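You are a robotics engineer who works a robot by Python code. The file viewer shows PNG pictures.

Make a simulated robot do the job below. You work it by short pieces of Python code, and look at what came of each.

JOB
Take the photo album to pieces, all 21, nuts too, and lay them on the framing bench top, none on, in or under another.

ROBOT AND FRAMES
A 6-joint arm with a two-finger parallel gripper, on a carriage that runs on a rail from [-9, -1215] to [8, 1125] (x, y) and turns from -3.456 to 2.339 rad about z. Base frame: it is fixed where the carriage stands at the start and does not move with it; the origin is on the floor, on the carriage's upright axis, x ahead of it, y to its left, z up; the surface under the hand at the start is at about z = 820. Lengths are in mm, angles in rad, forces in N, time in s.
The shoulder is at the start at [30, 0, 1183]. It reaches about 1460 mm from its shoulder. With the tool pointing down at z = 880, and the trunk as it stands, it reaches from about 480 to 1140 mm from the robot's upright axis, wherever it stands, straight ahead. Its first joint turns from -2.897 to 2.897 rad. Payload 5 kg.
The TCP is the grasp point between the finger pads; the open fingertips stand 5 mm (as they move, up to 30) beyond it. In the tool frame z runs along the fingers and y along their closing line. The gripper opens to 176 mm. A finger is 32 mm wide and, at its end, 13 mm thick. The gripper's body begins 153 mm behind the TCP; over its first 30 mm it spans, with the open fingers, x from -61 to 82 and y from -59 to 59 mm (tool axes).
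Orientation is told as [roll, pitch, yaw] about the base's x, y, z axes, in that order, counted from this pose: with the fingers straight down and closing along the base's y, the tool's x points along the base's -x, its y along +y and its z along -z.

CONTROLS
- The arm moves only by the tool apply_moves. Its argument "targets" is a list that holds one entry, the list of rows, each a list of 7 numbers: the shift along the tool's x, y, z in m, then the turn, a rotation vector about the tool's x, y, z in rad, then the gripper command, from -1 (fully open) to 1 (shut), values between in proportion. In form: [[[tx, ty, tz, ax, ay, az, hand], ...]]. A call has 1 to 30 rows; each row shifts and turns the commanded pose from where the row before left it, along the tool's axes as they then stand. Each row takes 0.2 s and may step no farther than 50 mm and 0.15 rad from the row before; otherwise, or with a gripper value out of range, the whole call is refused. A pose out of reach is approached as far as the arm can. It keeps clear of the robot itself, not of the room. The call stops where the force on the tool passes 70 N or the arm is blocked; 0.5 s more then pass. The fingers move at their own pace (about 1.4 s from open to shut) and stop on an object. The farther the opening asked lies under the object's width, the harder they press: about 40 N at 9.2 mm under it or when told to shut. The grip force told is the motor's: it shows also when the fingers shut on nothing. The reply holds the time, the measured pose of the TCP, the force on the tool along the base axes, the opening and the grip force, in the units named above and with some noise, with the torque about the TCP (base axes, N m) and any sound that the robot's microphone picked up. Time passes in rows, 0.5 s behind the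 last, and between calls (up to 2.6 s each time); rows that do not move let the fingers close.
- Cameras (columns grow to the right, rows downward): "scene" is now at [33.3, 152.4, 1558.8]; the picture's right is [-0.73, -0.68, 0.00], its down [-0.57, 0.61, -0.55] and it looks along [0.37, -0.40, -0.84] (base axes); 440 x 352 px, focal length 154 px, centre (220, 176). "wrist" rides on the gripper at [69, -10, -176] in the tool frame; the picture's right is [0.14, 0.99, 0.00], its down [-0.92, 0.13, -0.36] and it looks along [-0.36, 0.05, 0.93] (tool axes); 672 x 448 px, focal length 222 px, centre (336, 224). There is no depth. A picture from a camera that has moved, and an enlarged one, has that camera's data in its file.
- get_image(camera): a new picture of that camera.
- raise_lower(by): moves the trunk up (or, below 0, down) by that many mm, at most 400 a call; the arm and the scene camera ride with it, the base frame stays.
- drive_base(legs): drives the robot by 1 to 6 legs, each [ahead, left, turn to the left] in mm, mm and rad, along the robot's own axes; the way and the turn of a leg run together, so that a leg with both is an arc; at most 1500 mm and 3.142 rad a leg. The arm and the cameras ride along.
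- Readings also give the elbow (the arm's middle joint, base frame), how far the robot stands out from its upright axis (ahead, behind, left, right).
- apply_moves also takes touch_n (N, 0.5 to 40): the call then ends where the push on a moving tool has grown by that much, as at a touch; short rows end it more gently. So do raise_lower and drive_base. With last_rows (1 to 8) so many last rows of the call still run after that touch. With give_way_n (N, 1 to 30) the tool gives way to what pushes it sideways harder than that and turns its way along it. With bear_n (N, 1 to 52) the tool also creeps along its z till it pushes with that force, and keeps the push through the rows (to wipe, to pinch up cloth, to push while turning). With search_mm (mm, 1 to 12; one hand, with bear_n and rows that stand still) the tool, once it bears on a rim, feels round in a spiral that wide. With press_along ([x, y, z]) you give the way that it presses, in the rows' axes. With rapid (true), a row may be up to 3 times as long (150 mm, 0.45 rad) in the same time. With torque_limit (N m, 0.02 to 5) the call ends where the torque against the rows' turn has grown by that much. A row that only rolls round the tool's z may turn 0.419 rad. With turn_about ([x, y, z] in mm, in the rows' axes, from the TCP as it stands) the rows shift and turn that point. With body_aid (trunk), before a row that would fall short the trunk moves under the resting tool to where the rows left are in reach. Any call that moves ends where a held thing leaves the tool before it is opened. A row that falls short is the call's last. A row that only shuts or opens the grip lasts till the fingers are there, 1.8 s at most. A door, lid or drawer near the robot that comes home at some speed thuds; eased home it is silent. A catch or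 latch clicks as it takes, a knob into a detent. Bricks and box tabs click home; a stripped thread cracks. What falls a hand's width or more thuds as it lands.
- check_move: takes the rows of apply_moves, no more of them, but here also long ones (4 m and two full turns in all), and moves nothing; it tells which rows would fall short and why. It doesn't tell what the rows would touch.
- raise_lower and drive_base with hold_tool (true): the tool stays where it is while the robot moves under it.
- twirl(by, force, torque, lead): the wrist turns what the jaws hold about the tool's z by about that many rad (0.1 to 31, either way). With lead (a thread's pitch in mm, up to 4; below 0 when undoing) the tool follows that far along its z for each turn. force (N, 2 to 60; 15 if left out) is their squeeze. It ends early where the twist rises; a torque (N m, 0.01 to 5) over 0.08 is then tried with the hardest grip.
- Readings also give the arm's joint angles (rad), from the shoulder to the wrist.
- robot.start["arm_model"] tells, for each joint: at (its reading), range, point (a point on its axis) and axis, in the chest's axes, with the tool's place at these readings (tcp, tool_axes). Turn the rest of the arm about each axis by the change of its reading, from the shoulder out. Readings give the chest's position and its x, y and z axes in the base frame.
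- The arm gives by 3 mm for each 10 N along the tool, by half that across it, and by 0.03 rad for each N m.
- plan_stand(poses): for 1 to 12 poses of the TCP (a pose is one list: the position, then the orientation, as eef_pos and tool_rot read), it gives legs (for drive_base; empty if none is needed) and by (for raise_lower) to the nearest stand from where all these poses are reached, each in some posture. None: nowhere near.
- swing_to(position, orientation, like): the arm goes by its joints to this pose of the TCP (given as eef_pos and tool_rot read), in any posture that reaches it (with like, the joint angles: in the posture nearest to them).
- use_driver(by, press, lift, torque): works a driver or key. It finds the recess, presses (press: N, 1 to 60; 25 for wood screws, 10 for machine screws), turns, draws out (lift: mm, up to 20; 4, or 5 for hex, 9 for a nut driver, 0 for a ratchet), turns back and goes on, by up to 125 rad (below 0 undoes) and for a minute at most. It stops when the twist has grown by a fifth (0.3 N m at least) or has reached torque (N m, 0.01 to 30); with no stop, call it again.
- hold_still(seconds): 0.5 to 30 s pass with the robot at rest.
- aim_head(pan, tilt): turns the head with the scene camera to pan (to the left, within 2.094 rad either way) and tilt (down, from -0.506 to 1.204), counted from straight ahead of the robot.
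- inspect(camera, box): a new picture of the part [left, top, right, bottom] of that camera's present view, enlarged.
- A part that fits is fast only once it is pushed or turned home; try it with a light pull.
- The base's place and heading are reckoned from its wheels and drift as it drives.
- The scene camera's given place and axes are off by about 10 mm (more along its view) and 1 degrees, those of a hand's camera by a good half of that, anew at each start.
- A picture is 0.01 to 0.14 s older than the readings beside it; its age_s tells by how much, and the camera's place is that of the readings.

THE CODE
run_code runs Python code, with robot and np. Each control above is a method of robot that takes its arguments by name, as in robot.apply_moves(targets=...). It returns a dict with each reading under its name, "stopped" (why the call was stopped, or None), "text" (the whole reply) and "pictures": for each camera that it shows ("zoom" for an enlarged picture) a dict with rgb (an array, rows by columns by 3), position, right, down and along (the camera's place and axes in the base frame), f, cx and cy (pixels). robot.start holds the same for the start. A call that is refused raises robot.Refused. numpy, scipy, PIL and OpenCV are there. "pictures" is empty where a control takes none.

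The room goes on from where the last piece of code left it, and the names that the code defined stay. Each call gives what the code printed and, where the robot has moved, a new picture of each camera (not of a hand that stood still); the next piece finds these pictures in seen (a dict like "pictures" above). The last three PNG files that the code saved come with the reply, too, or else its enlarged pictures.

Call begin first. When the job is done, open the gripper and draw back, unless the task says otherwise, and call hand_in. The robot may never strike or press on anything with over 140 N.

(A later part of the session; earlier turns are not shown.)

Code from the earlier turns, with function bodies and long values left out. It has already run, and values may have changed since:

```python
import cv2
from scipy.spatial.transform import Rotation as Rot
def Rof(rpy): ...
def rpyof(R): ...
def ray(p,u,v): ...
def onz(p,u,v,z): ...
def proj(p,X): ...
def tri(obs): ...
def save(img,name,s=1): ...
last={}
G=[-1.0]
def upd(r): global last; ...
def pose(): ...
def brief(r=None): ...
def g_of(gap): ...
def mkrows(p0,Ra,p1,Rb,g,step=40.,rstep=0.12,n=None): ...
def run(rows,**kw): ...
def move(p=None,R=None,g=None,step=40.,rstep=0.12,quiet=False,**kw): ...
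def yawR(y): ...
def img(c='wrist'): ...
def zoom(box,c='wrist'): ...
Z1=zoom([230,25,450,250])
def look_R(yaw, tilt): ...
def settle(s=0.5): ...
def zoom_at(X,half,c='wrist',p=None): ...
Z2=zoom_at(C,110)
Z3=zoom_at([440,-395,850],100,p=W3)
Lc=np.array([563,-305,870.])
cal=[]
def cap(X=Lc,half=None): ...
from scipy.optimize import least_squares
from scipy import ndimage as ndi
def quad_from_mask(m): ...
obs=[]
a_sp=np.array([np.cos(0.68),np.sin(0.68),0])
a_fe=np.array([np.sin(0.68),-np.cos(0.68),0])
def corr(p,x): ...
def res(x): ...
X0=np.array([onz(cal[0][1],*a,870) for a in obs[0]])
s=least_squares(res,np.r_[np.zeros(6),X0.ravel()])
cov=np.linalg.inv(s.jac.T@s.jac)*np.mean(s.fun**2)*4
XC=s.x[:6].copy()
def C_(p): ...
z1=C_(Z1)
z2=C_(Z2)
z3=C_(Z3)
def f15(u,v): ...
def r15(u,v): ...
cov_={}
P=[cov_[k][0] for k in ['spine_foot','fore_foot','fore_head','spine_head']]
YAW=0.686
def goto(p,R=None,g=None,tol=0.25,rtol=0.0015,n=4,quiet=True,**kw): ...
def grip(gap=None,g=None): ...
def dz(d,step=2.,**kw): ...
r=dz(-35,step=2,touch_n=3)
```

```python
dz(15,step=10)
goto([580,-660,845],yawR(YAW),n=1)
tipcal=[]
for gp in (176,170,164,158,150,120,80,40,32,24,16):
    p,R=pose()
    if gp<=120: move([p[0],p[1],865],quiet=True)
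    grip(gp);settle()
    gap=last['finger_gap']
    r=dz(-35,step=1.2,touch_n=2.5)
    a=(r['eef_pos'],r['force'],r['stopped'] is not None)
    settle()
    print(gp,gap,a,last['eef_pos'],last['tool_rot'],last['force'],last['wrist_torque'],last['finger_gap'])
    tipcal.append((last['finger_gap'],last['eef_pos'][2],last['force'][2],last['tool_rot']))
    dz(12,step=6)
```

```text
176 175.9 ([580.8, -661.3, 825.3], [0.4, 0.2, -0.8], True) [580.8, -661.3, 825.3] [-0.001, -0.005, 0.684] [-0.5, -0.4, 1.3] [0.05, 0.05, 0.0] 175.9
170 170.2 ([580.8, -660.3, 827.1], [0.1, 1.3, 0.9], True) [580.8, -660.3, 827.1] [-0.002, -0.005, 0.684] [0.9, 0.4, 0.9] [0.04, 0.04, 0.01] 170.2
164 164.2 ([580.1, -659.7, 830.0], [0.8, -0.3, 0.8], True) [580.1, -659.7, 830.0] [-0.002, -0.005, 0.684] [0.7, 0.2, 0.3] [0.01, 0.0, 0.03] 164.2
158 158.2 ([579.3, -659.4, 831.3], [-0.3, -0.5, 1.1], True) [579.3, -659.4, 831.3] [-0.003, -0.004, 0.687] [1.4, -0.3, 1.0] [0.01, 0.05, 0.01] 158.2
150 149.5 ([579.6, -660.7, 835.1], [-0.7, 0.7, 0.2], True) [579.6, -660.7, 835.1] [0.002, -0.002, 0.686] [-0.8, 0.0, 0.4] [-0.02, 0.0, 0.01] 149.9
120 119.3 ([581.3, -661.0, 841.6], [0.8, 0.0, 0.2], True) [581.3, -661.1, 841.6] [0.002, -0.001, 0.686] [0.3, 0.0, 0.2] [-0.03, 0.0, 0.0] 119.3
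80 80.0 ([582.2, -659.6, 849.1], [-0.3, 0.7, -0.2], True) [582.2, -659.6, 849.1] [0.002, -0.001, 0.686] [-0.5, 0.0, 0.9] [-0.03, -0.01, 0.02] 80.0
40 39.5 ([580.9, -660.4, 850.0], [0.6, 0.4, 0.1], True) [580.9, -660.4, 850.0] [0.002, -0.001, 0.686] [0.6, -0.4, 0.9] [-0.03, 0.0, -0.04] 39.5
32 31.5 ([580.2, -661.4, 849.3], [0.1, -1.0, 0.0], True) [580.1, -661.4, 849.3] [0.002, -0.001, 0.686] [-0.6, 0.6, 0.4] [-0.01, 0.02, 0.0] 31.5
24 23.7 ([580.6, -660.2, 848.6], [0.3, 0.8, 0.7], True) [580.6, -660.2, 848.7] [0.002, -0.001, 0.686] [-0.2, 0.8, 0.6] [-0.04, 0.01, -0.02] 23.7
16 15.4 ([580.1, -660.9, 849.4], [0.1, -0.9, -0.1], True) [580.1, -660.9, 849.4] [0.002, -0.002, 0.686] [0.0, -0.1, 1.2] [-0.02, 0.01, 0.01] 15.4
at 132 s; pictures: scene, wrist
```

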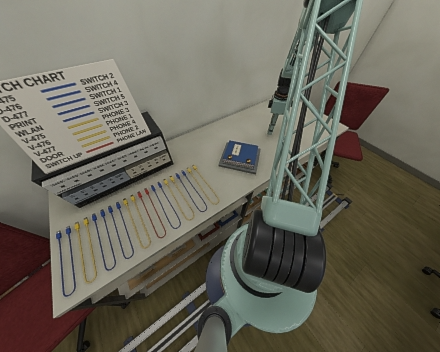

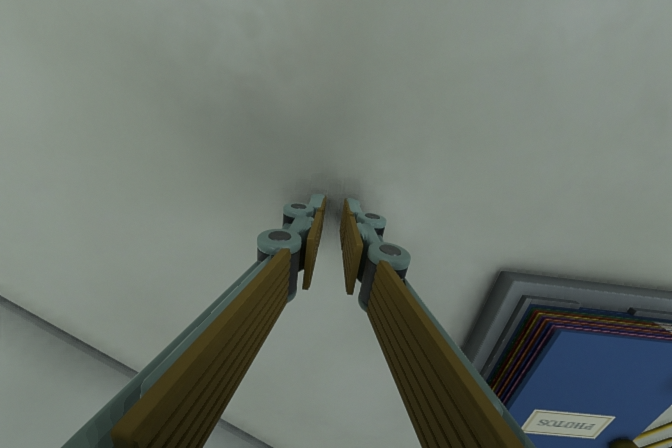

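```python
def still(n): return [[0,0,0,0,0,0,G[0]]]*n
tip2=[]
for gp in (16,24,32,40,80,120,146,152,158,164,170,176):
    grip(gp)
    r=dz(-20,step=1.5,touch_n=2.5)
    out=[]
    for F in (3,6):
        r=run(still(10),bear_n=F)
        out.append((r['eef_pos'][2],r['force'][2]))
    print(gp,r['finger_gap'],out,r['eef_pos'],r['tool_rot'],r['wrist_torque'],r['stopped'])
    tip2.append((r['finger_gap'],out,r['tool_rot'],r['wrist_torque']))
    dz(6,step=6)
print(r['text'])
```

```text
16 15.4 [(847.3, 4.1), (847.3, 7.5)] [581.3, -660.3, 847.3] [0.0, -0.002, 0.687] [0.0, 0.02, 0.02] None
24 23.5 [(849.6, 2.2), (849.6, 5.1)] [580.7, -660.9, 849.6] [0.0, -0.002, 0.687] [0.01, -0.02, 0.0] None
32 31.6 [(848.3, 2.9), (848.3, 6.0)] [580.7, -659.4, 848.3] [0.0, -0.002, 0.687] [-0.03, 0.04, -0.03] None
40 39.8 [(849.2, 2.8), (849.2, 5.2)] [579.8, -661.2, 849.2] [0.0, -0.002, 0.687] [0.01, 0.01, -0.01] None
80 79.7 [(848.6, 2.9), (848.6, 7.4)] [580.9, -661.0, 848.6] [0.0, -0.002, 0.687] [-0.02, -0.01, -0.01] None
120 120.1 [(843.4, 3.3), (843.3, 5.2)] [580.9, -660.8, 843.3] [0.0, -0.002, 0.687] [-0.01, 0.05, 0.01] None
146 146.2 [(836.5, 2.6), (836.4, 4.3)] [581.5, -661.6, 836.4] [0.0, 0.0, 0.687] [0.01, 0.05, 0.03] None
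152 152.0 [(834.6, 2.7), (834.4, 5.5)] [581.0, -659.9, 834.4] [0.0, 0.0, 0.687] [0.0, 0.04, -0.02] None
158 158.4 [(831.4, 2.4), (831.2, 4.6)] [581.1, -659.6, 831.2] [0.0, 0.0, 0.687] [0.03, 0.03, 0.02] None
164 164.5 [(829.6, 3.0), (829.3, 6.2)] [581.0, -661.9, 829.3] [0.0, 0.0, 0.687] [0.07, 0.02, -0.02] None
170 170.2 [(828.1, 2.5), (827.7, 6.8)] [582.1, -660.9, 827.7] [0.0, 0.0, 0.687] [0.03, 0.04, -0.02] None
176 175.9 [(823.2, 2.9), (823.2, 4.8)] [581.6, -660.6, 823.2] [0.0, 0.0, 0.687] [0.04, 0.08, -0.02] None
t: 225.3
eef_pos: [581.6, -660.6, 823.2]
tool_rot: [0.0, 0.0, 0.687]
force: [-0.4, -0.3, 4.8]
mean force: [-0.2, 0.59, 5.54]
wrist_torque: [0.04, 0.08, -0.02]
finger_gap: 175.9
finger_force: 0.3
joint angles: [0.874, 0.958, 0.0, 1.583, 0.002, 0.6, -1.56]
elbow: [388.5, -427.0, 1523.9]
joints allow a turn about the tool's z of: [4.538, -1.396]
trunk travel left (down, up): [-150.0, 200.0]
robot x, y, heading: [1.5, 0.9, 0.004]
stands out: [664.0, 247.0, 1356.0, 1446.0]
chest position: [1.1, 0.6, 1182.7]
chest axes: [[1.0, 0.0, 0.0001], [0.0, 1.0, -0.0002], [-0.0001, 0.0002, 1.0]]
head pan, tilt: [-0.602, 0.948]
at 226 s; pictures: scene, wrist
```

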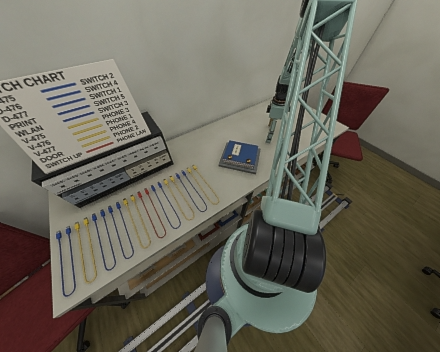

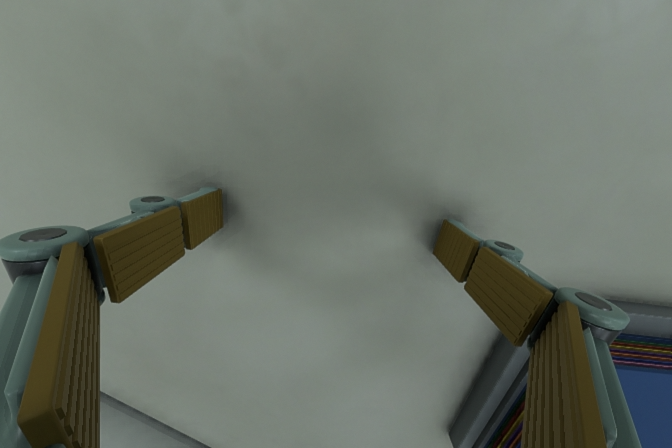

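```python
gs=np.array([t[0] for t in tip2]+[t[0] for t in tipcal]);zs=np.array([t[1][0][0] for t in tip2]+[t[1]-0.3 for t in tipcal])
f=lambda x,g: x[0]+np.sqrt(x[1]**2-(g/2-x[2])**2)-x[1]
sf=least_squares(lambda x:f(x,gs)-zs,[849,100,22]);print(sf.x,sf.fun.std(),f(sf.x,np.array([176,160,154,150,30,24])))
TIPX=sf.x.copy()
ZT=f(TIPX,176)-5.0;print('table',ZT)
def ext(gap): return float(f(TIPX,gap)-ZT)
# dead-reckoned commanded pose
class K: pass
S=K();S.p,S.R=pose();S.vp=np.ones(3)*0.6;S.vr=4e-6;S.lastobs=None
def kobs():
    p,R=pose()
    if S.lastobs is not None and np.linalg.norm(S.lastobs-p)<2.0: return
    S.lastobs=p.copy()
    k=S.vp/(S.vp+0.6);S.p=S.p+k*(p-S.p);S.vp=S.vp*(1-k)
    kr=S.vr/(S.vr+4e-6);S.R=Rot.from_rotvec(kr*Rot.from_matrix(R@S.R.T).as_rotvec()).as_matrix()@S.R;S.vr*=(1-kr)
def resync(axes=(0,1,2),rot=False):
    p,R=pose()
    for a in axes: S.p[a]=p[a];S.vp[a]=0.6
    if rot: S.R=R;S.vr=4e-6
    S.lastobs=p.copy()
def go(p=None,R=None,g=None,step=40.,rstep=0.12,obs=True,pad=2,**kw):
    if g is not None: G[0]=g
    p=S.p.copy() if p is None else np.array(p,float)
    R=S.R.copy() if R is None else R
    d=p-S.p
    rows=mkrows(S.p,S.R,p,R,G[0],step,rstep)
    if 'touch_n' not in kw: rows+=still(pad)
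    r=run(rows,**kw)
    if r['stopped']:
        pm,Rm=pose()
        n=np.linalg.norm(d)
        if n>1e-6:
            u=d/n;S.p=S.p+u*((pm-S.p)@u);S.vp=np.maximum(S.vp,0.6*u**2)
        if np.linalg.norm(Rot.from_matrix(S.R.T@R).as_rotvec())>0.01: S.R=Rm;S.vr=4e-6
        S.lastobs=pm
        if 'touch_n' not in kw: print('STOPPED',r['stopped'])
    else:
        S.p=p;S.R=R
        S.vp=S.vp+0.002+ (0.002*np.linalg.norm(d))**2*0.2;S.vr+=2e-8
        if obs and 'touch_n' not in kw: kobs()
    if 'sound' in r['text'].lower() or 'heard' in r['text'].lower(): print([l for l in r['text'].split('\n') if 'sound' in l.lower() or 'heard' in l.lower()])
    return r
def err():
    p,R=pose();return p-S.p,Rot.from_matrix(R@S.R.T).as_rotvec()*1000
resync(rot=True);S.p[2]+=6;S.vp[2]=4
settle();resync()
RY=yawR(YAW)
go([580,-660,960],RY);print(err())
grip(50)
N1=np.array([432.66,-321.98,890.]);N2=np.array([517.75,-251.77,890.])
for z in (960,950,940,932):
    go([N1[0],N1[1],z],RY);print(err())
Zn=zoom_at(N1,60);save(Zn['rgb'],'a.png',1.5)
```

```text
[849.66  91.48  24.88] 0.6981362005759872 [824.39 831.18 833.35 834.7  849.12 848.75]
table 819.3879930560471
(array([-0.44,  1.13,  0.05]), array([-0.14, -1.4 ,  0.5 ]))
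(array([ 0.62, -1.08,  1.07]), array([ 0.09,  0.93, -0.  ]))
(array([0.45, 0.27, 1.42]), array([ 1.73,  1.42, -0.  ]))
(array([-0.74,  0.99, -0.23]), array([ 1.84,  1.51, -0.  ]))
(array([-0.54, -0.18, -0.32]), array([ 1.92,  1.57, -0.  ]))
at 235 s; pictures: scene, wrist, a.png
```

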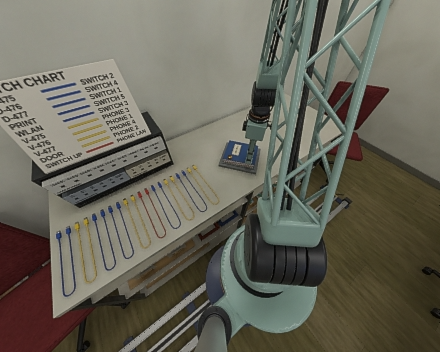

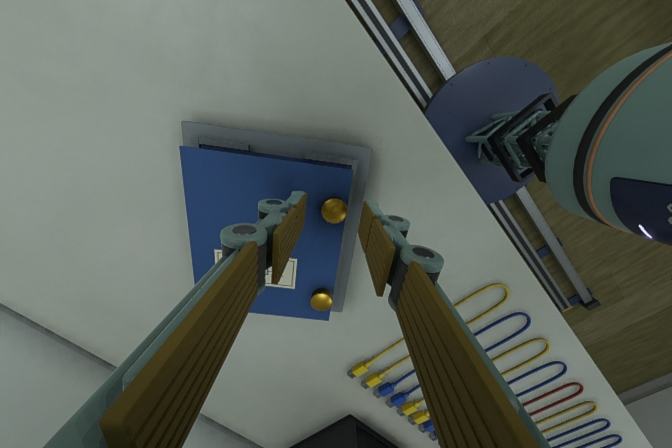

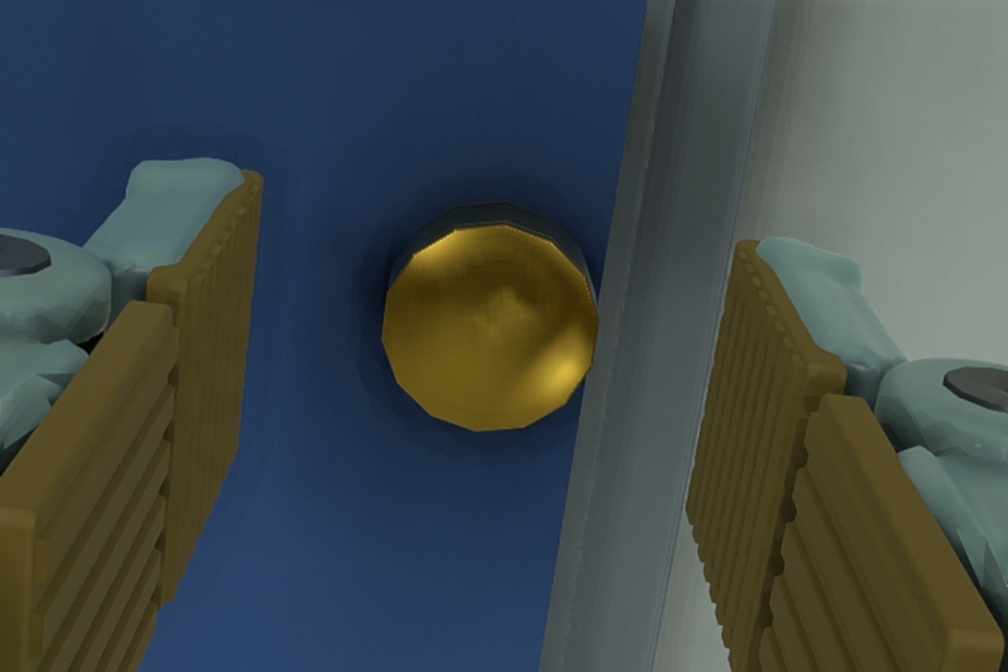

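```python
def camtool(p):
    # corrected camera in tool frame
    pm,Rm=pose();q=C_(p)
    return {**q,'position':Rm.T@(q['position']-pm),'right':Rm.T@q['right'],'down':Rm.T@q['down'],'along':Rm.T@q['along']}
CT=camtool(Zn);print(CT['position'],CT['right'],CT['down'],CT['along'])
e=ext(last['finger_gap']);print(e,last['finger_gap'])
for uv in [(262,175),(238,455),(737,243),(688,510)]:
    print(onz(CT,*f15(*uv),e))
def camS(p):
    # camera by dead-reckoned pose
    return {**p,'position':S.p+S.R@CT['position'],'right':S.R@CT['right'],'down':S.R@CT['down'],'along':S.R@CT['along']}
zn=camS(Zn)
pts=[(383,335),(397,381),(432,415),(480,431),(530,424),(570,398),(596,355),(598,308),(581,266),(547,236),(502,222),(455,226),(415,249),(390,288)]
for zt in (887,889,891):
    X=np.array([onz(zn,*f15(*uv),zt) for uv in pts])
    c=least_squares(lambda x:np.linalg.norm(X[:,:2]-x[:2],axis=1)-x[2],[*X.mean(0)[:2],12]);print(zt,c.x,c.fun.std())
print(onz(zn,*f15(500,201),877.5))
```

```text
[  66.85   -7.81 -162.21] [0.14 0.99 0.  ] [-0.92  0.13 -0.36] [-0.36  0.05  0.93]
30.267424281788635 50.4
[ 17.89 -26.76  30.27]
[-14.07 -26.59  30.27]
[17.39 23.97 30.27]
[-13.87  24.1   30.27]
887 [ 432.92 -321.91   12.79] 0.09630250635788425
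889 [ 432.46 -322.38   12.67] 0.09537261788630721
891 [ 432.01 -322.85   12.54] 0.0944427294147366
[ 423.44 -330.54  877.5 ]
at 235 s; pictures: none, as the robot has not moved
```

```python
def nutfit(z,cam,zt,X0,show=False):
    im=z['rgb'].astype(np.float32)
    m=(im[...,0]>im[...,2]*1.9+8)
    m=ndi.binary_fill_holes(ndi.binary_opening(m,iterations=2))
    lab,n=ndi.label(m);u,v=proj(cam,X0).astype(int)
    mm=lab==lab[v,u]
    c=max(cv2.findContours(mm.astype(np.uint8),cv2.RETR_EXTERNAL,cv2.CHAIN_APPROX_NONE)[0],key=len)[:,0]+0.5
    X=np.array([onz(cam,*a,zt) for a in c])
    s=least_squares(lambda x:np.linalg.norm(X[:,:2]-x[:2],axis=1)-x[2],[*X.mean(0)[:2],12],loss='soft_l1',f_scale=0.2)
    return s.x,s.fun.std()
rolls=[]
for y in (YAW,YAW+0.8,YAW,YAW-0.8,YAW-1.6,YAW-2.4,YAW):
    go(None,yawR(y),rstep=0.14,pad=4);settle()
    z=zoom([276,170,396,250]);cam={**z,**{k:CT[k] for k in ('position','right','down','along')}}
    zt=S.p[2]-889
    c,sd=nutfit(z,cam,zt,np.array([1.8,-1.3,zt]))
    rolls.append((y,c,z,pose()))
    print(round(y-YAW,2),c,round(sd,2),err())
```

```text
0.0 [ 0.13 -0.57 12.29] 0.11 (array([-0.74, -0.08, -0.12]), array([ 2.32,  1.9 , -0.  ]))
0.8 [-0.64 -1.78 12.25] 0.13 (array([-0.84, -0.48, -0.12]), array([1.33, 3.9 , 2.  ]))
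0.0 [-0.5  -0.25 12.33] 0.11 (array([-0.84, -0.58, -0.82]), array([3.72, 1.77, 7.  ]))
-0.8 [ 0.91  0.8  12.25] 0.11 (array([-1.24, -0.68,  0.68]), array([ 1.88, -1.22,  5.  ]))
-1.6 [ 2.48  0.01 12.27] 0.11 (array([-1.14, -0.38,  0.68]), array([-0.97, -2.02,  5.  ]))
-2.4 [ 3.19 -1.4  12.28] 0.11 (array([-1.04, -0.58,  0.28]), array([-1.27, -1.84,  5.  ]))
0.0 [-1.18  0.35 12.3 ] 0.11 (array([-1.44, -1.08,  0.48]), array([-0.63,  0.77,  3.  ]))
at 254 s; pictures: scene, wrist, 243_zoom.png, 246_zoom.png, 249_zoom.png
```

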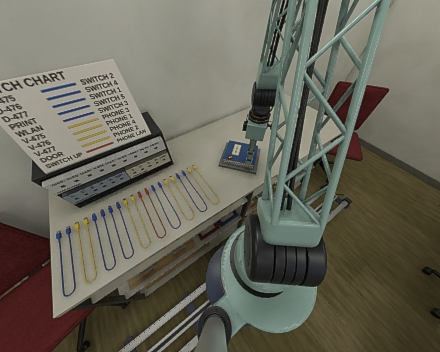

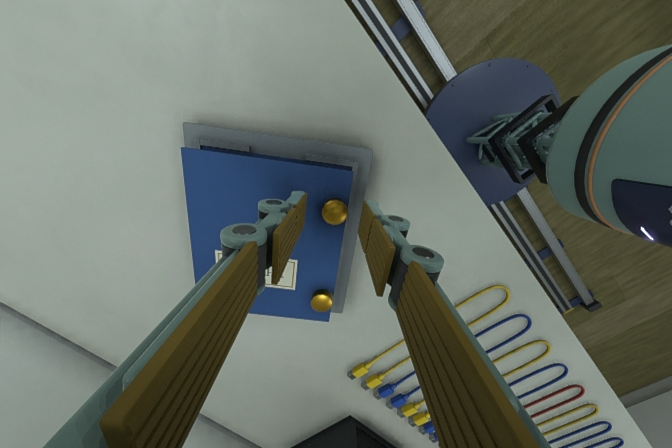

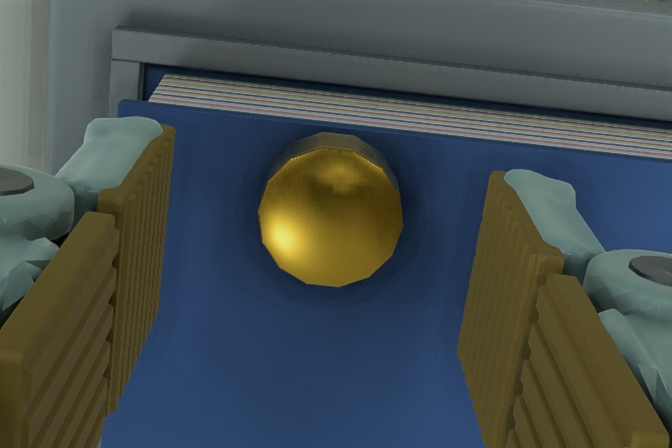

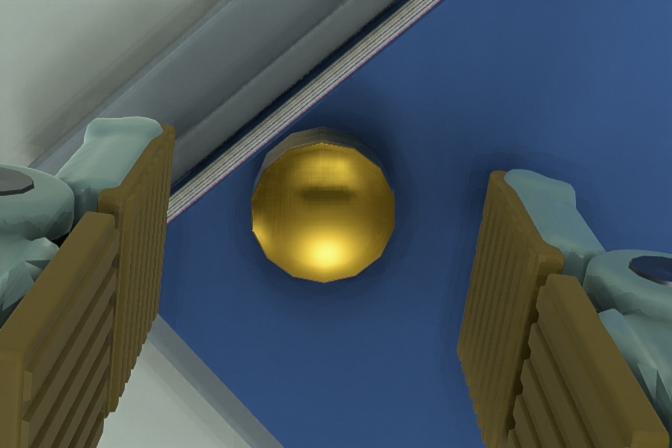

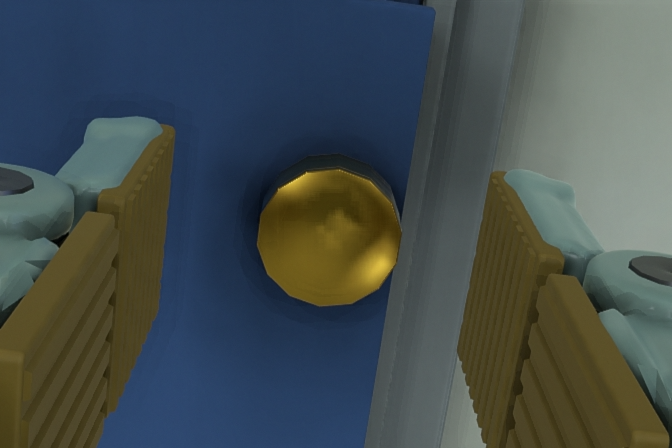

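```python
CT['position']=CT['position']-np.array([1.6,-1.35,0])
def camT(z): return {**z,**{k:CT[k] for k in ('position','right','down','along')}}
def camW(z,p=None,R=None):
    if p is None: p,R=pose()
    return {**z,'position':p+R@CT['position'],'right':R@CT['right'],'down':R@CT['down'],'along':R@CT['along']}
def nutoff(ztop=889):
    z=zoom([276,160,396,240]);zt=pose()[0][2]-ztop
    c,sd=nutfit(z,camT(z),zt,np.array([0,0,zt]));return c,sd,z
resync()
go(S.p+[0,0,-8])
for i in range(2):
    c,sd,z=nutoff();print(c,sd,last['eef_pos'])
    if np.linalg.norm(c[:2])<0.3:break
    go(S.p+S.R@np.array([c[0],c[1],0]),pad=4)
grip(36)
r=go([S.p[0],S.p[1],909.5],step=3,touch_n=4);brief()
settle();c,sd,z=nutoff();print(c,sd)
save(z['rgb'],'a.png',1.5)
```

```text
[-2.49  2.17 12.3 ] 0.10957222395563543 [431.2, -323.6, 924.0]
[ 0.19 -0.38 12.27] 0.11306554042364086 [432.9, -320.3, 923.5]
t 260.1 pos [432.1, -320.0, 911.7] rot [0.0, 0.001, 0.689] F [-0.2, -0.3, 0.6] T [-0.01, -0.01, 0.0] gap 36.3 gf 0.0 stop stopped in row 5: the force on the tool changed by as much as was asked; the commanded pose now lies on the row's line, as far along as the tool got 
[-0.39 -0.57 12.39] 0.11095077372537308
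at 261 s; pictures: scene, wrist, a.png
```

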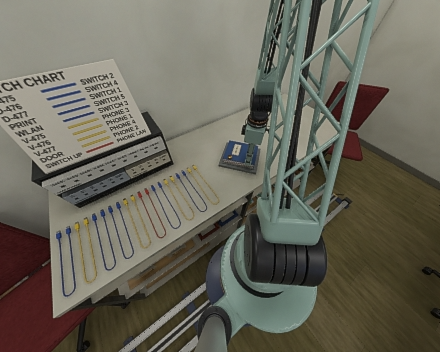

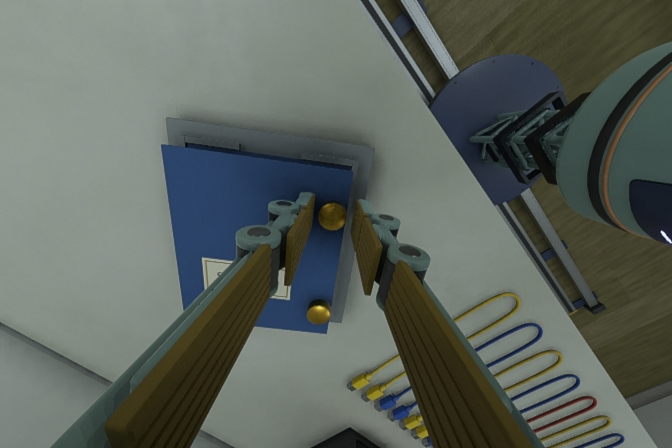

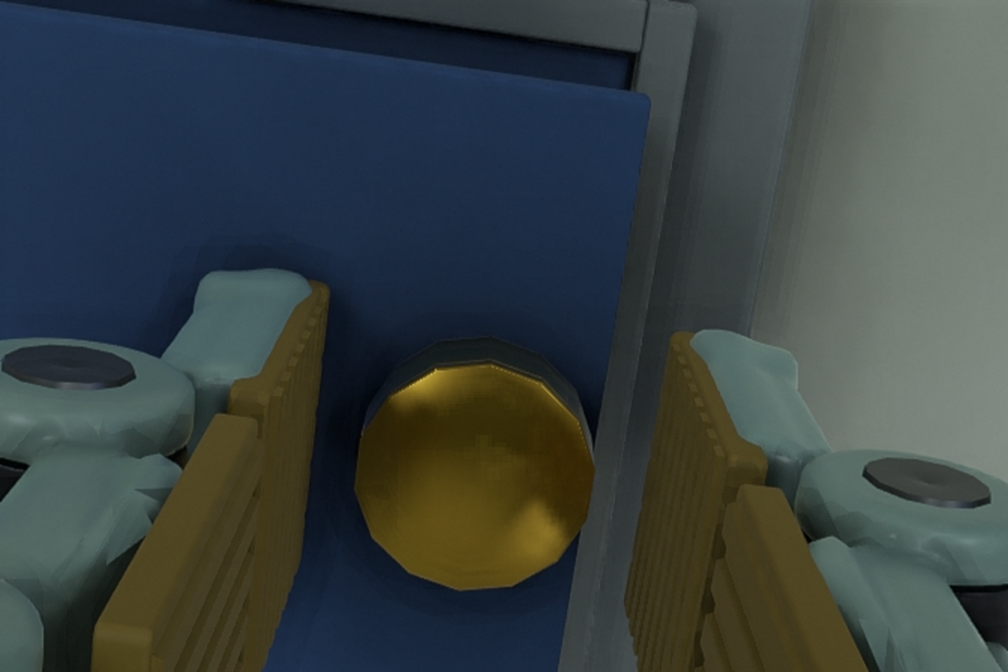

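```python
r=run(still(10),bear_n=3);brief();print(r.get('mean force'))
c,sd,z=nutoff();print(c,sd)
```

```text
t 262.8 pos [432.1, -320.0, 911.6] rot [-0.002, -0.001, 0.689] F [-0.5, 0.8, 3.4] T [-0.03, -0.06, 0.0] gap 36.3 gf 0.0 stop None 
[-0.01, 0.28, 2.88]
[-0.4  -0.56 12.39] 0.1124515613070036
at 263 s; pictures: scene, wrist, 262_zoom.png
```

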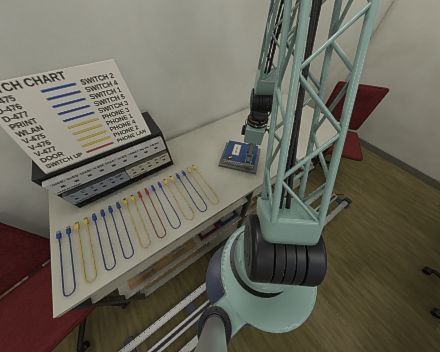

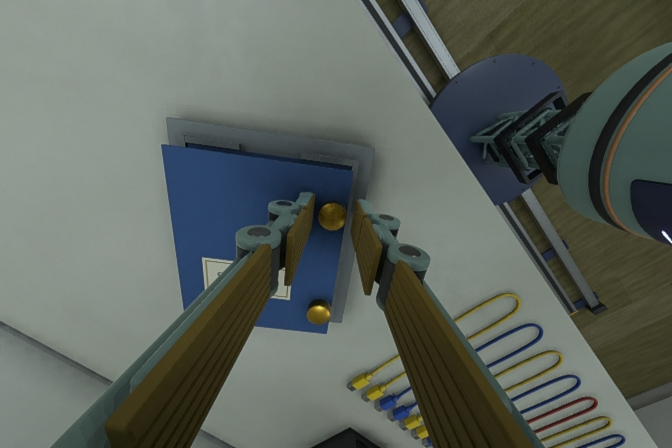

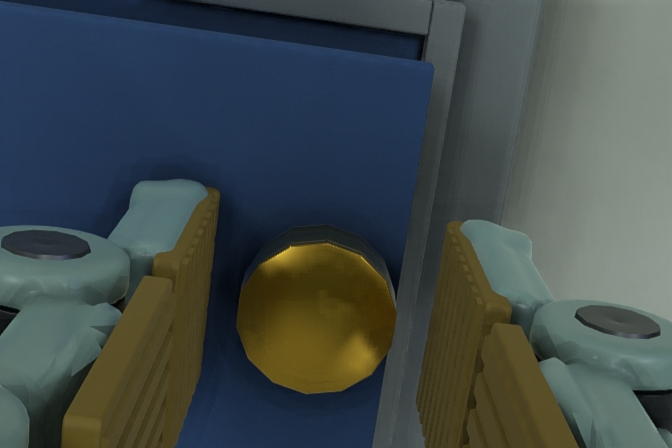

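```python
contact=dict(pose=pose(),full=img(),a=zoom([150,110,262,185]),b=zoom([290,130,402,205]),c=zoom([270,280,382,355]),d=zoom([160,245,272,320]))
resync();S.p[2]-=0.9
go([S.p[0]+0.6,S.p[1]-0.2,913.2],pad=4);brief()
r=upd(robot.twirl(by=-6.28,force=20,torque=0.6,lead=-1.0));print(r['text'])
```

```text
t 263.9 pos [432.6, -319.8, 911.2] rot [0.0, 0.001, 0.689] F [0.2, 1.3, -0.1] T [-0.04, 0.02, 0.03] gap 36.3 gf 0.1 stop None 
t: 292.9
eef_pos: [433.0, -320.8, 912.1]
tool_rot: [-0.006, -0.001, 0.685]
force: [0.5, 0.6, -0.7]
mean force: [-0.13, 0.01, -0.16]
wrist_torque: [0.03, -0.03, -0.01]
finger_gap: 38.1
finger_force: 0.0
joint angles: [0.67, 0.578, 0.0, 2.402, -0.012, 0.157, -1.346]
elbow: [337.4, -245.2, 1704.3]
trunk travel left (down, up): [-150.0, 200.0]
robot x, y, heading: [1.5, 0.9, 0.004]
stands out: [501.0, 247.0, 1356.0, 1446.0]
chest position: [1.2, 0.4, 1182.7]
chest axes: [[1.0, 0.0, 0.0], [0.0, 1.0, 0.0], [0.0, 0.0, 1.0]]
head pan, tilt: [-0.602, 0.948]
fingers rolled: -6.283
strokes: 3
at 293 s; pictures: scene, wrist, 266_zoom.png, 267_zoom.png, 268_zoom.png
```

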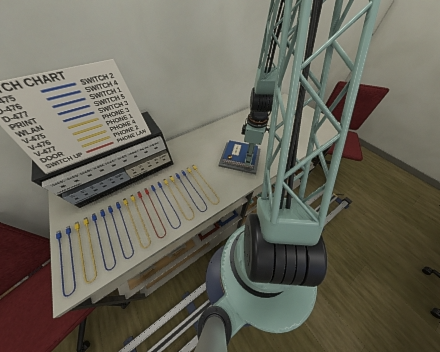

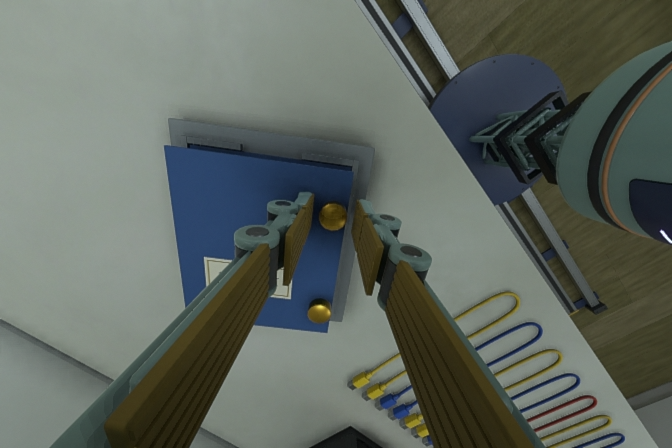

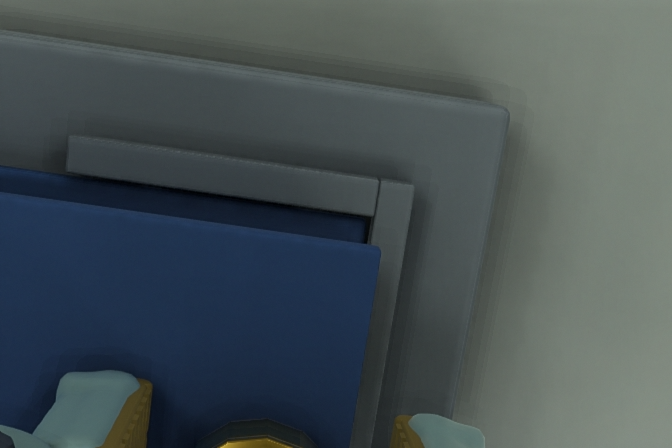

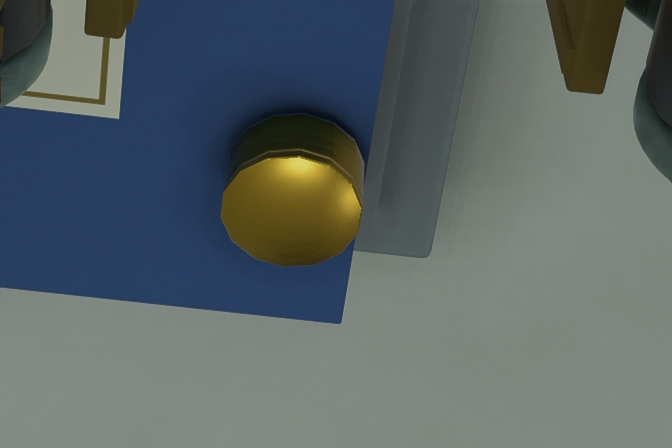

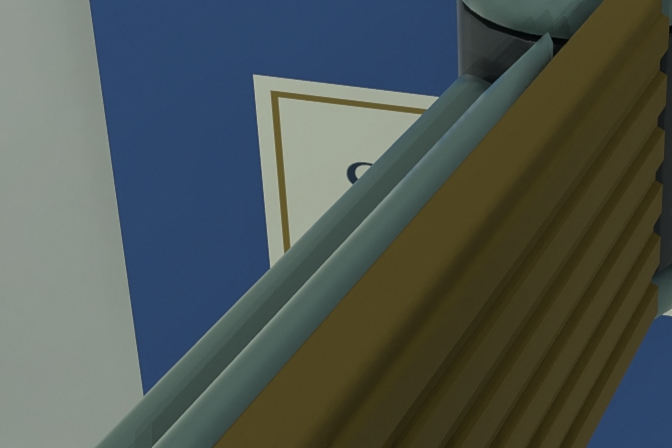

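```python
c,sd,z0_=nutoff();print(c,sd)
r=upd(robot.twirl(by=-12.56,force=20,torque=0.6,lead=-1.0));print(r['text'])
c,sd,z=nutoff();print(c,sd)
save(np.vstack([z0_['rgb'],z['rgb']]),'a.png',1.2)
```

```text
[-0.72 -0.02 12.33] 0.11575273141740149
t: 346.3
eef_pos: [431.7, -319.9, 915.1]
tool_rot: [-0.006, -0.009, 0.691]
force: [0.3, -0.3, -1.1]
mean force: [-0.16, 0.12, -0.06]
wrist_torque: [-0.02, 0.03, 0.02]
finger_gap: 38.1
finger_force: 0.1
joint angles: [0.675, 0.574, 0.0, 2.405, 0.045, 0.155, -1.412]
elbow: [336.1, -243.6, 1703.0]
trunk travel left (down, up): [-150.0, 200.0]
robot x, y, heading: [1.5, 0.9, 0.004]
stands out: [499.0, 247.0, 1356.0, 1446.0]
chest position: [1.2, 0.4, 1182.7]
chest axes: [[1.0, 0.0, 0.0], [0.0, 1.0, 0.0], [0.0, 0.0, 1.0]]
head pan, tilt: [-0.602, 0.948]
fingers rolled: -12.566
strokes: 5
[-1.01  0.09 12.51] 0.11037511641044051
at 346 s; pictures: scene, wrist, a.png
```

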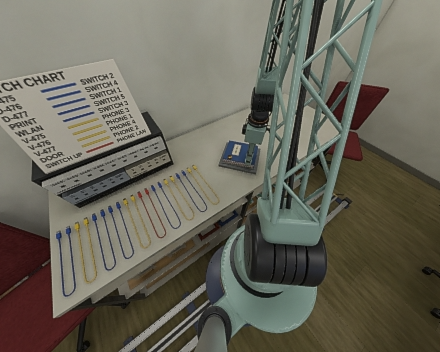

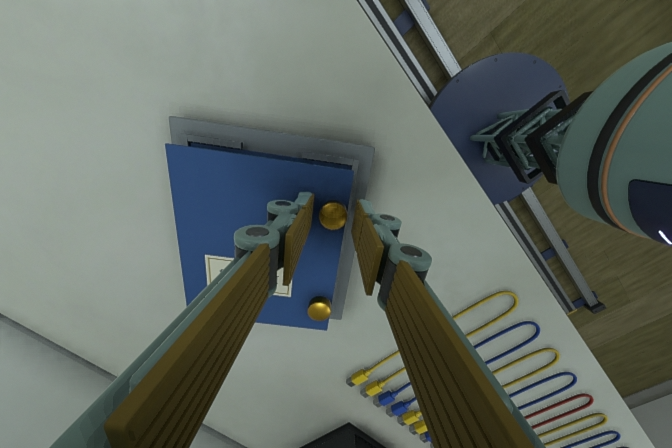

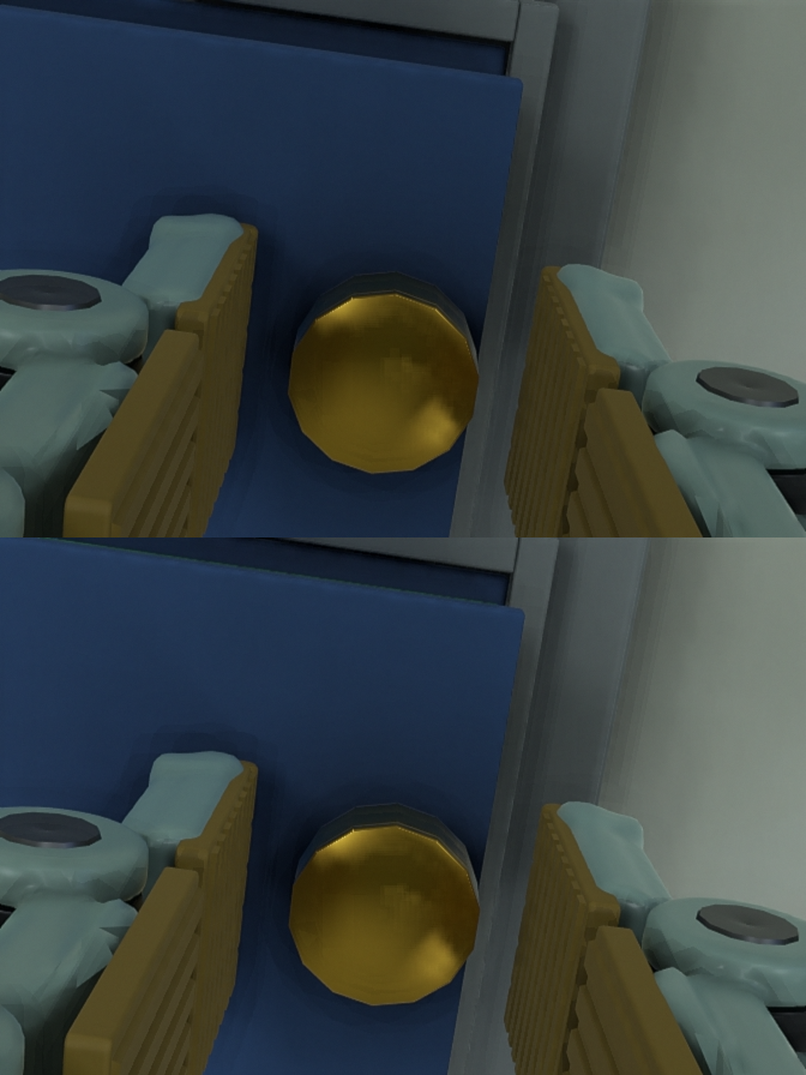

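```python
r=upd(robot.twirl(by=-25,force=20,torque=0.6,lead=-1.0));print(r['text'])
z=zoom([276,160,396,240])
save(z['rgb'],'a.png',1.2)
```

```text
t: 374.7
eef_pos: [433.1, -321.4, 918.8]
tool_rot: [-0.006, 0.0, 1.917]
force: [-0.3, 0.7, 0.2]
wrist_torque: [-0.01, 0.01, 0.01]
finger_gap: 24.8
finger_force: 39.4
joint angles: [0.675, 0.565, 0.0, 2.396, 0.023, 0.178, -2.616]
elbow: [329.0, -238.9, 1710.7]
trunk travel left (down, up): [-150.0, 200.0]
robot x, y, heading: [1.5, 0.9, 0.004]
stands out: [502.0, 247.0, 1356.0, 1446.0]
chest position: [1.2, 0.4, 1182.7]
chest axes: [[1.0, 0.0, 0.0], [0.0, 1.0, 0.0], [0.0, 0.0, 1.0]]
head pan, tilt: [-0.602, 0.948]
fingers rolled: -7.505
strokes: 3
stopped: it has come off its thread and is still held
at 375 s; pictures: scene, wrist, a.png
```

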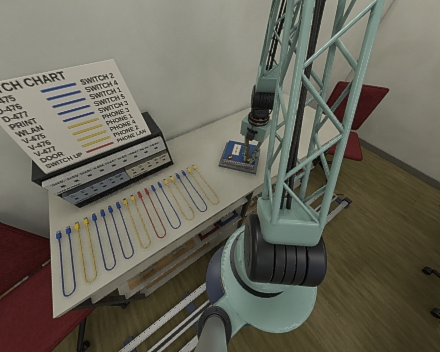

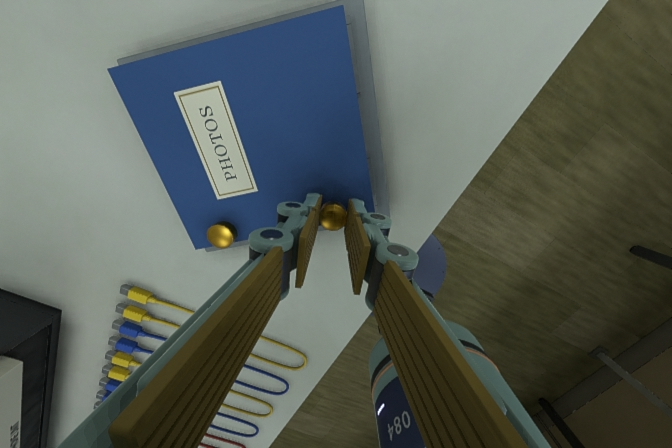

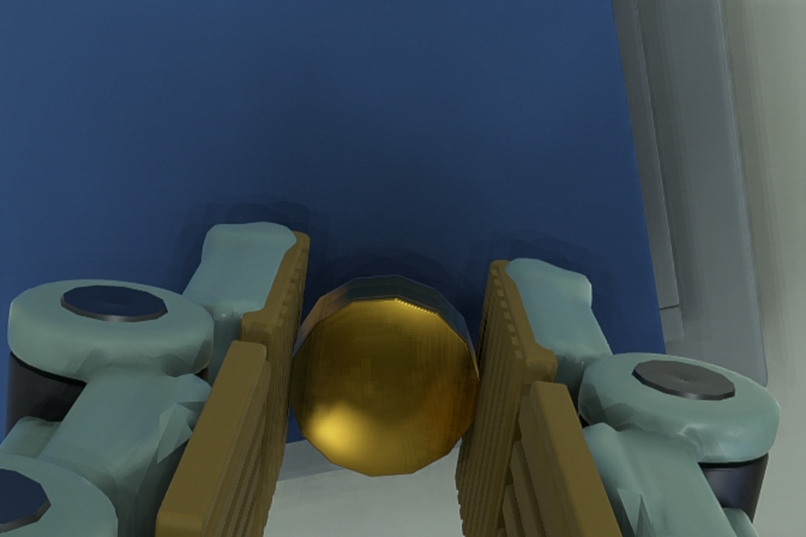

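```python
resync(rot=True);G[0]=g_of(15)
r=go(S.p+[0,0,20],step=4,touch_n=6);brief()
go(S.p+[0,0,30])
go([520,-300,975],RY)
Wp=img();Zp=zoom_at([432.5,-321,883],56,p=Wp);save(Zp['rgb'],'a.png',1.2)
go([660,-190,960],yawR(0.0));brief()
```

```text
t 376.1 pos [433.3, -321.2, 940.9] rot [-0.006, 0.0, 1.917] F [0.0, 0.1, 0.1] T [0.03, -0.03, -0.05] gap 24.8 gf 40.0 stop None 
t 381.2 pos [658.7, -188.6, 960.9] rot [-0.004, 0.003, 0.003] F [-0.1, 2.0, 0.2] T [-0.06, -0.01, -0.01] gap 24.8 gf 39.6 stop None
at 381 s; pictures: scene, wrist, a.png
```

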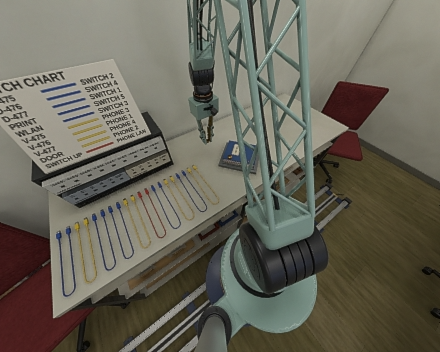

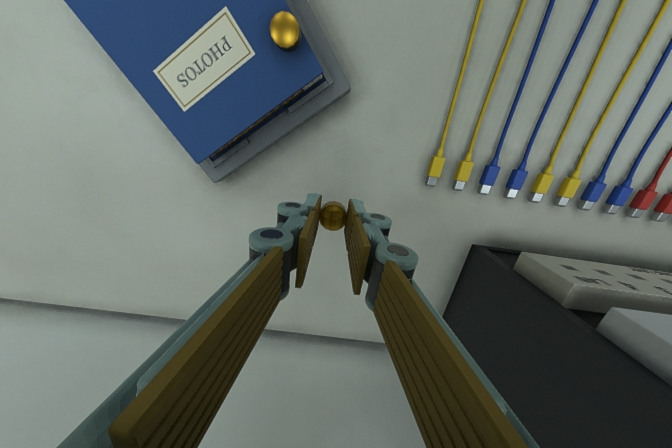

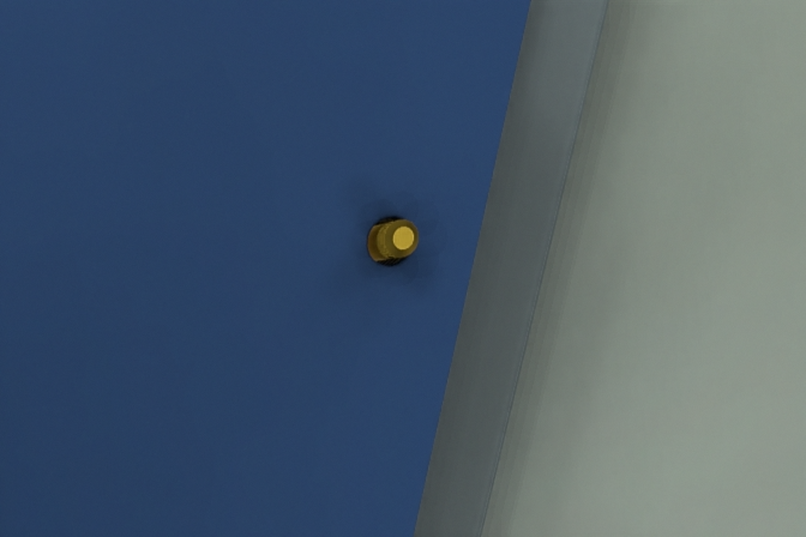

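```python
w=camW(seen['wrist'])
for n,uv in dict(box=(473,244),plug=(431,185),cable=(480,0),jig1=(350,90),jig2=(215,181),wall1=(0,298),wall2=(385,343)).items(): print(n,onz(w,*uv,820))
def soft_down(zfast,zmin,tn=3,step=1.5):
    go([S.p[0],S.p[1],zfast],step=25)
    r=go([S.p[0],S.p[1],zmin],step=step,touch_n=tn)
    return r
go([650,-150,930])
r=soft_down(862,840);brief()
grip(45);brief()
go(S.p+[0,0,20],step=10);go(S.p+[0,0,70])
```

```text
box [713.83  30.32 820.  ]
plug [635.8  -58.61 820.  ]
cable [439.58 -64.56 820.  ]
jig1 [ 539.52 -186.55  820.  ]
jig2 [ 671.43 -351.54  820.  ]
wall1 [ 923.14 -723.73  820.  ]
wall2 [931.29 -57.26 820.  ]
t 386.0 pos [649.6, -150.5, 848.6] rot [-0.001, 0.001, 0.004] F [0.9, -0.2, -0.5] T [0.02, -0.03, -0.02] gap 24.8 gf 39.7 stop stopped in row 11: the force on the tool changed by as much as was asked; the commanded pose now lies on the row's line, as far along as the tool got 
t 387.2 pos [650.8, -150.6, 849.8] rot [0.002, 0.001, 0.002] F [-0.7, 0.0, 2.7] T [0.02, 0.05, 0.01] gap 44.7 gf 0.1 stop None
at 389 s; pictures: scene, wrist
```

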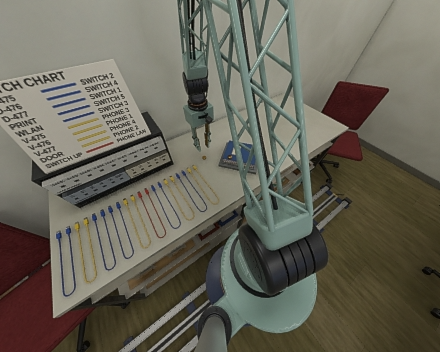

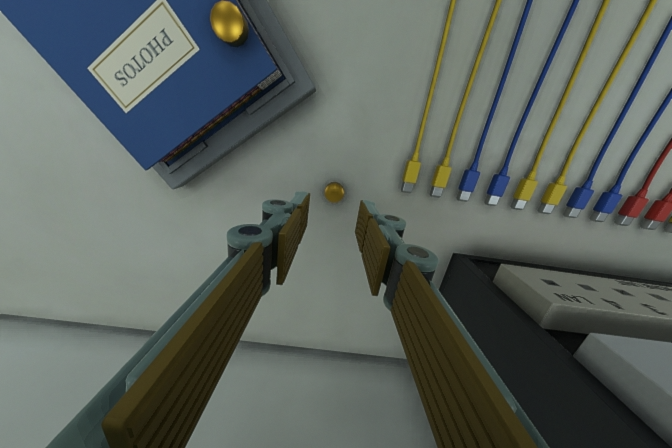

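```python
go([600,-200,960],RY)
go([N2[0],N2[1],945],RY);go([N2[0],N2[1],928],pad=4)
for i in range(3):
    c,sd,z=nutoff();print(c,sd,last['eef_pos'])
    if np.linalg.norm(c[:2]-[-0.4,-0.2])<0.35:break
    go(S.p+S.R@np.array([c[0]+0.4,c[1]+0.2,0]),pad=4)
grip(36)
r=go([S.p[0],S.p[1],905],step=1.5,touch_n=3);brief()
r=run(still(6),bear_n=3);brief()
contact2=dict(pose=pose(),full=img())
c,sd,z=nutoff();print(c,sd)
resync([2]);go(S.p+[0,0,2.2],pad=4);brief()
if sd<0.3 and np.linalg.norm(c[:2])<1.5 and abs(last['eef_pos'][2]-912.5)<3:
    r=upd(robot.twirl(by=-31,force=20,torque=0.6,lead=-1.0));print(r['text'])
save(zoom([276,160,396,240])['rgb'],'a.png')
```

```text
[-0.78  0.62 12.28] 0.1120401106268958 [517.7, -252.3, 927.7]
[-1.25 -0.24 12.31] 0.10517108400749424 [516.9, -250.3, 929.4]
[-0.09 -0.48 12.28] 0.10947659708256727 [518.2, -249.2, 928.8]
t 401.0 pos [518.2, -250.4, 910.5] rot [-0.001, -0.002, 0.686] F [-0.6, 0.1, -0.1] T [-0.02, 0.0, 0.02] gap 36.0 gf 0.1 stop stopped in row 14: the force on the tool changed by as much as was asked; the commanded pose now lies on the row's line, as far along as the tool got 
t 402.3 pos [518.3, -250.4, 910.4] rot [-0.003, -0.002, 0.686] F [0.1, 0.3, 2.9] T [-0.07, -0.02, -0.03] gap 35.7 gf 0.1 stop None 
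[-0.35  0.86 12.31] 0.1097568025368343
t 403.4 pos [518.0, -249.8, 911.0] rot [-0.001, -0.002, 0.686] F [0.0, -0.1, -0.4] T [0.02, -0.03, -0.05] gap 35.8 gf 0.1 stop None 
t: 470.9
eef_pos: [517.0, -251.0, 913.0]
tool_rot: [0.002, -0.002, 2.088]
force: [-0.1, -0.1, -0.1]
mean force: [0.09, 0.07, 0.04]
wrist_torque: [0.0, 0.0, -0.04]
finger_gap: 37.9
finger_force: 0.0
joint angles: [0.475, 0.595, 0.0, 2.325, -0.002, 0.225, -2.562]
elbow: [384.3, -183.7, 1697.3]
trunk travel left (down, up): [-150.0, 200.0]
robot x, y, heading: [1.5, 0.9, 0.004]
stands out: [589.0, 247.0, 1356.0, 1446.0]
chest position: [1.2, 0.4, 1182.7]
chest axes: [[1.0, 0.0, 0.0], [0.0, 1.0, 0.0], [0.0, 0.0, 1.0]]
head pan, tilt: [-0.602, 0.948]
fingers rolled: -17.104
strokes: 6
at 471 s; pictures: scene, wrist, a.png
```

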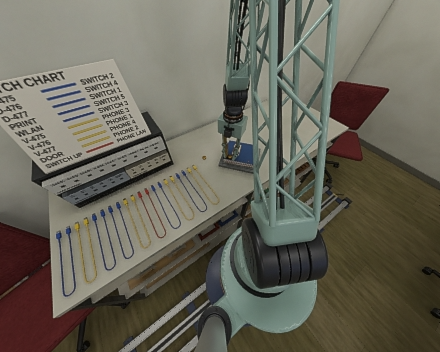

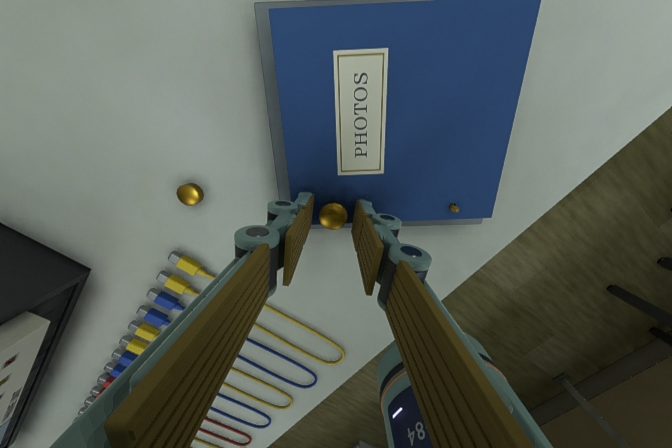

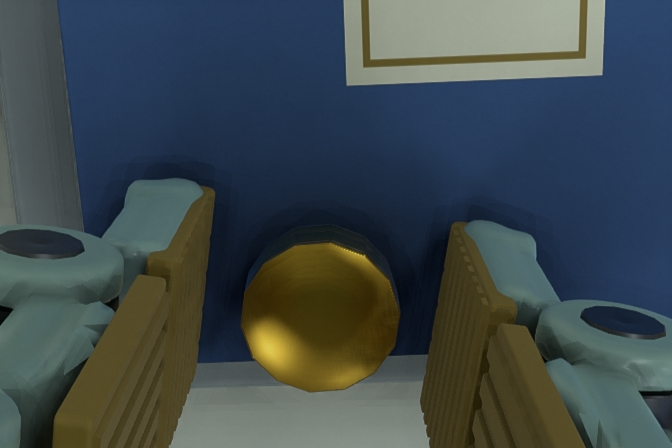

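```python
r=upd(robot.twirl(by=-16,force=20,torque=0.6,lead=-1.0));print(r['text'])
save(zoom([276,160,396,240])['rgb'],'a.png')
```

```text
t: 511.3
eef_pos: [517.4, -251.5, 918.9]
tool_rot: [0.002, 0.007, 2.082]
force: [0.3, -0.1, -0.5]
wrist_torque: [0.01, 0.02, -0.02]
finger_gap: 24.8
finger_force: 39.5
joint angles: [0.473, 0.585, 0.0, 2.328, -0.024, 0.223, -2.529]
elbow: [382.2, -179.4, 1700.4]
trunk travel left (down, up): [-150.0, 200.0]
robot x, y, heading: [1.5, 0.9, 0.004]
stands out: [588.0, 247.0, 1356.0, 1446.0]
chest position: [1.2, 0.4, 1182.7]
chest axes: [[1.0, 0.0, 0.0], [0.0, 1.0, 0.0], [0.0, 0.0, 1.0]]
head pan, tilt: [-0.602, 0.948]
fingers rolled: -9.425
strokes: 4
stopped: it has come off its thread and is still held
at 511 s; pictures: scene, wrist, a.png
```

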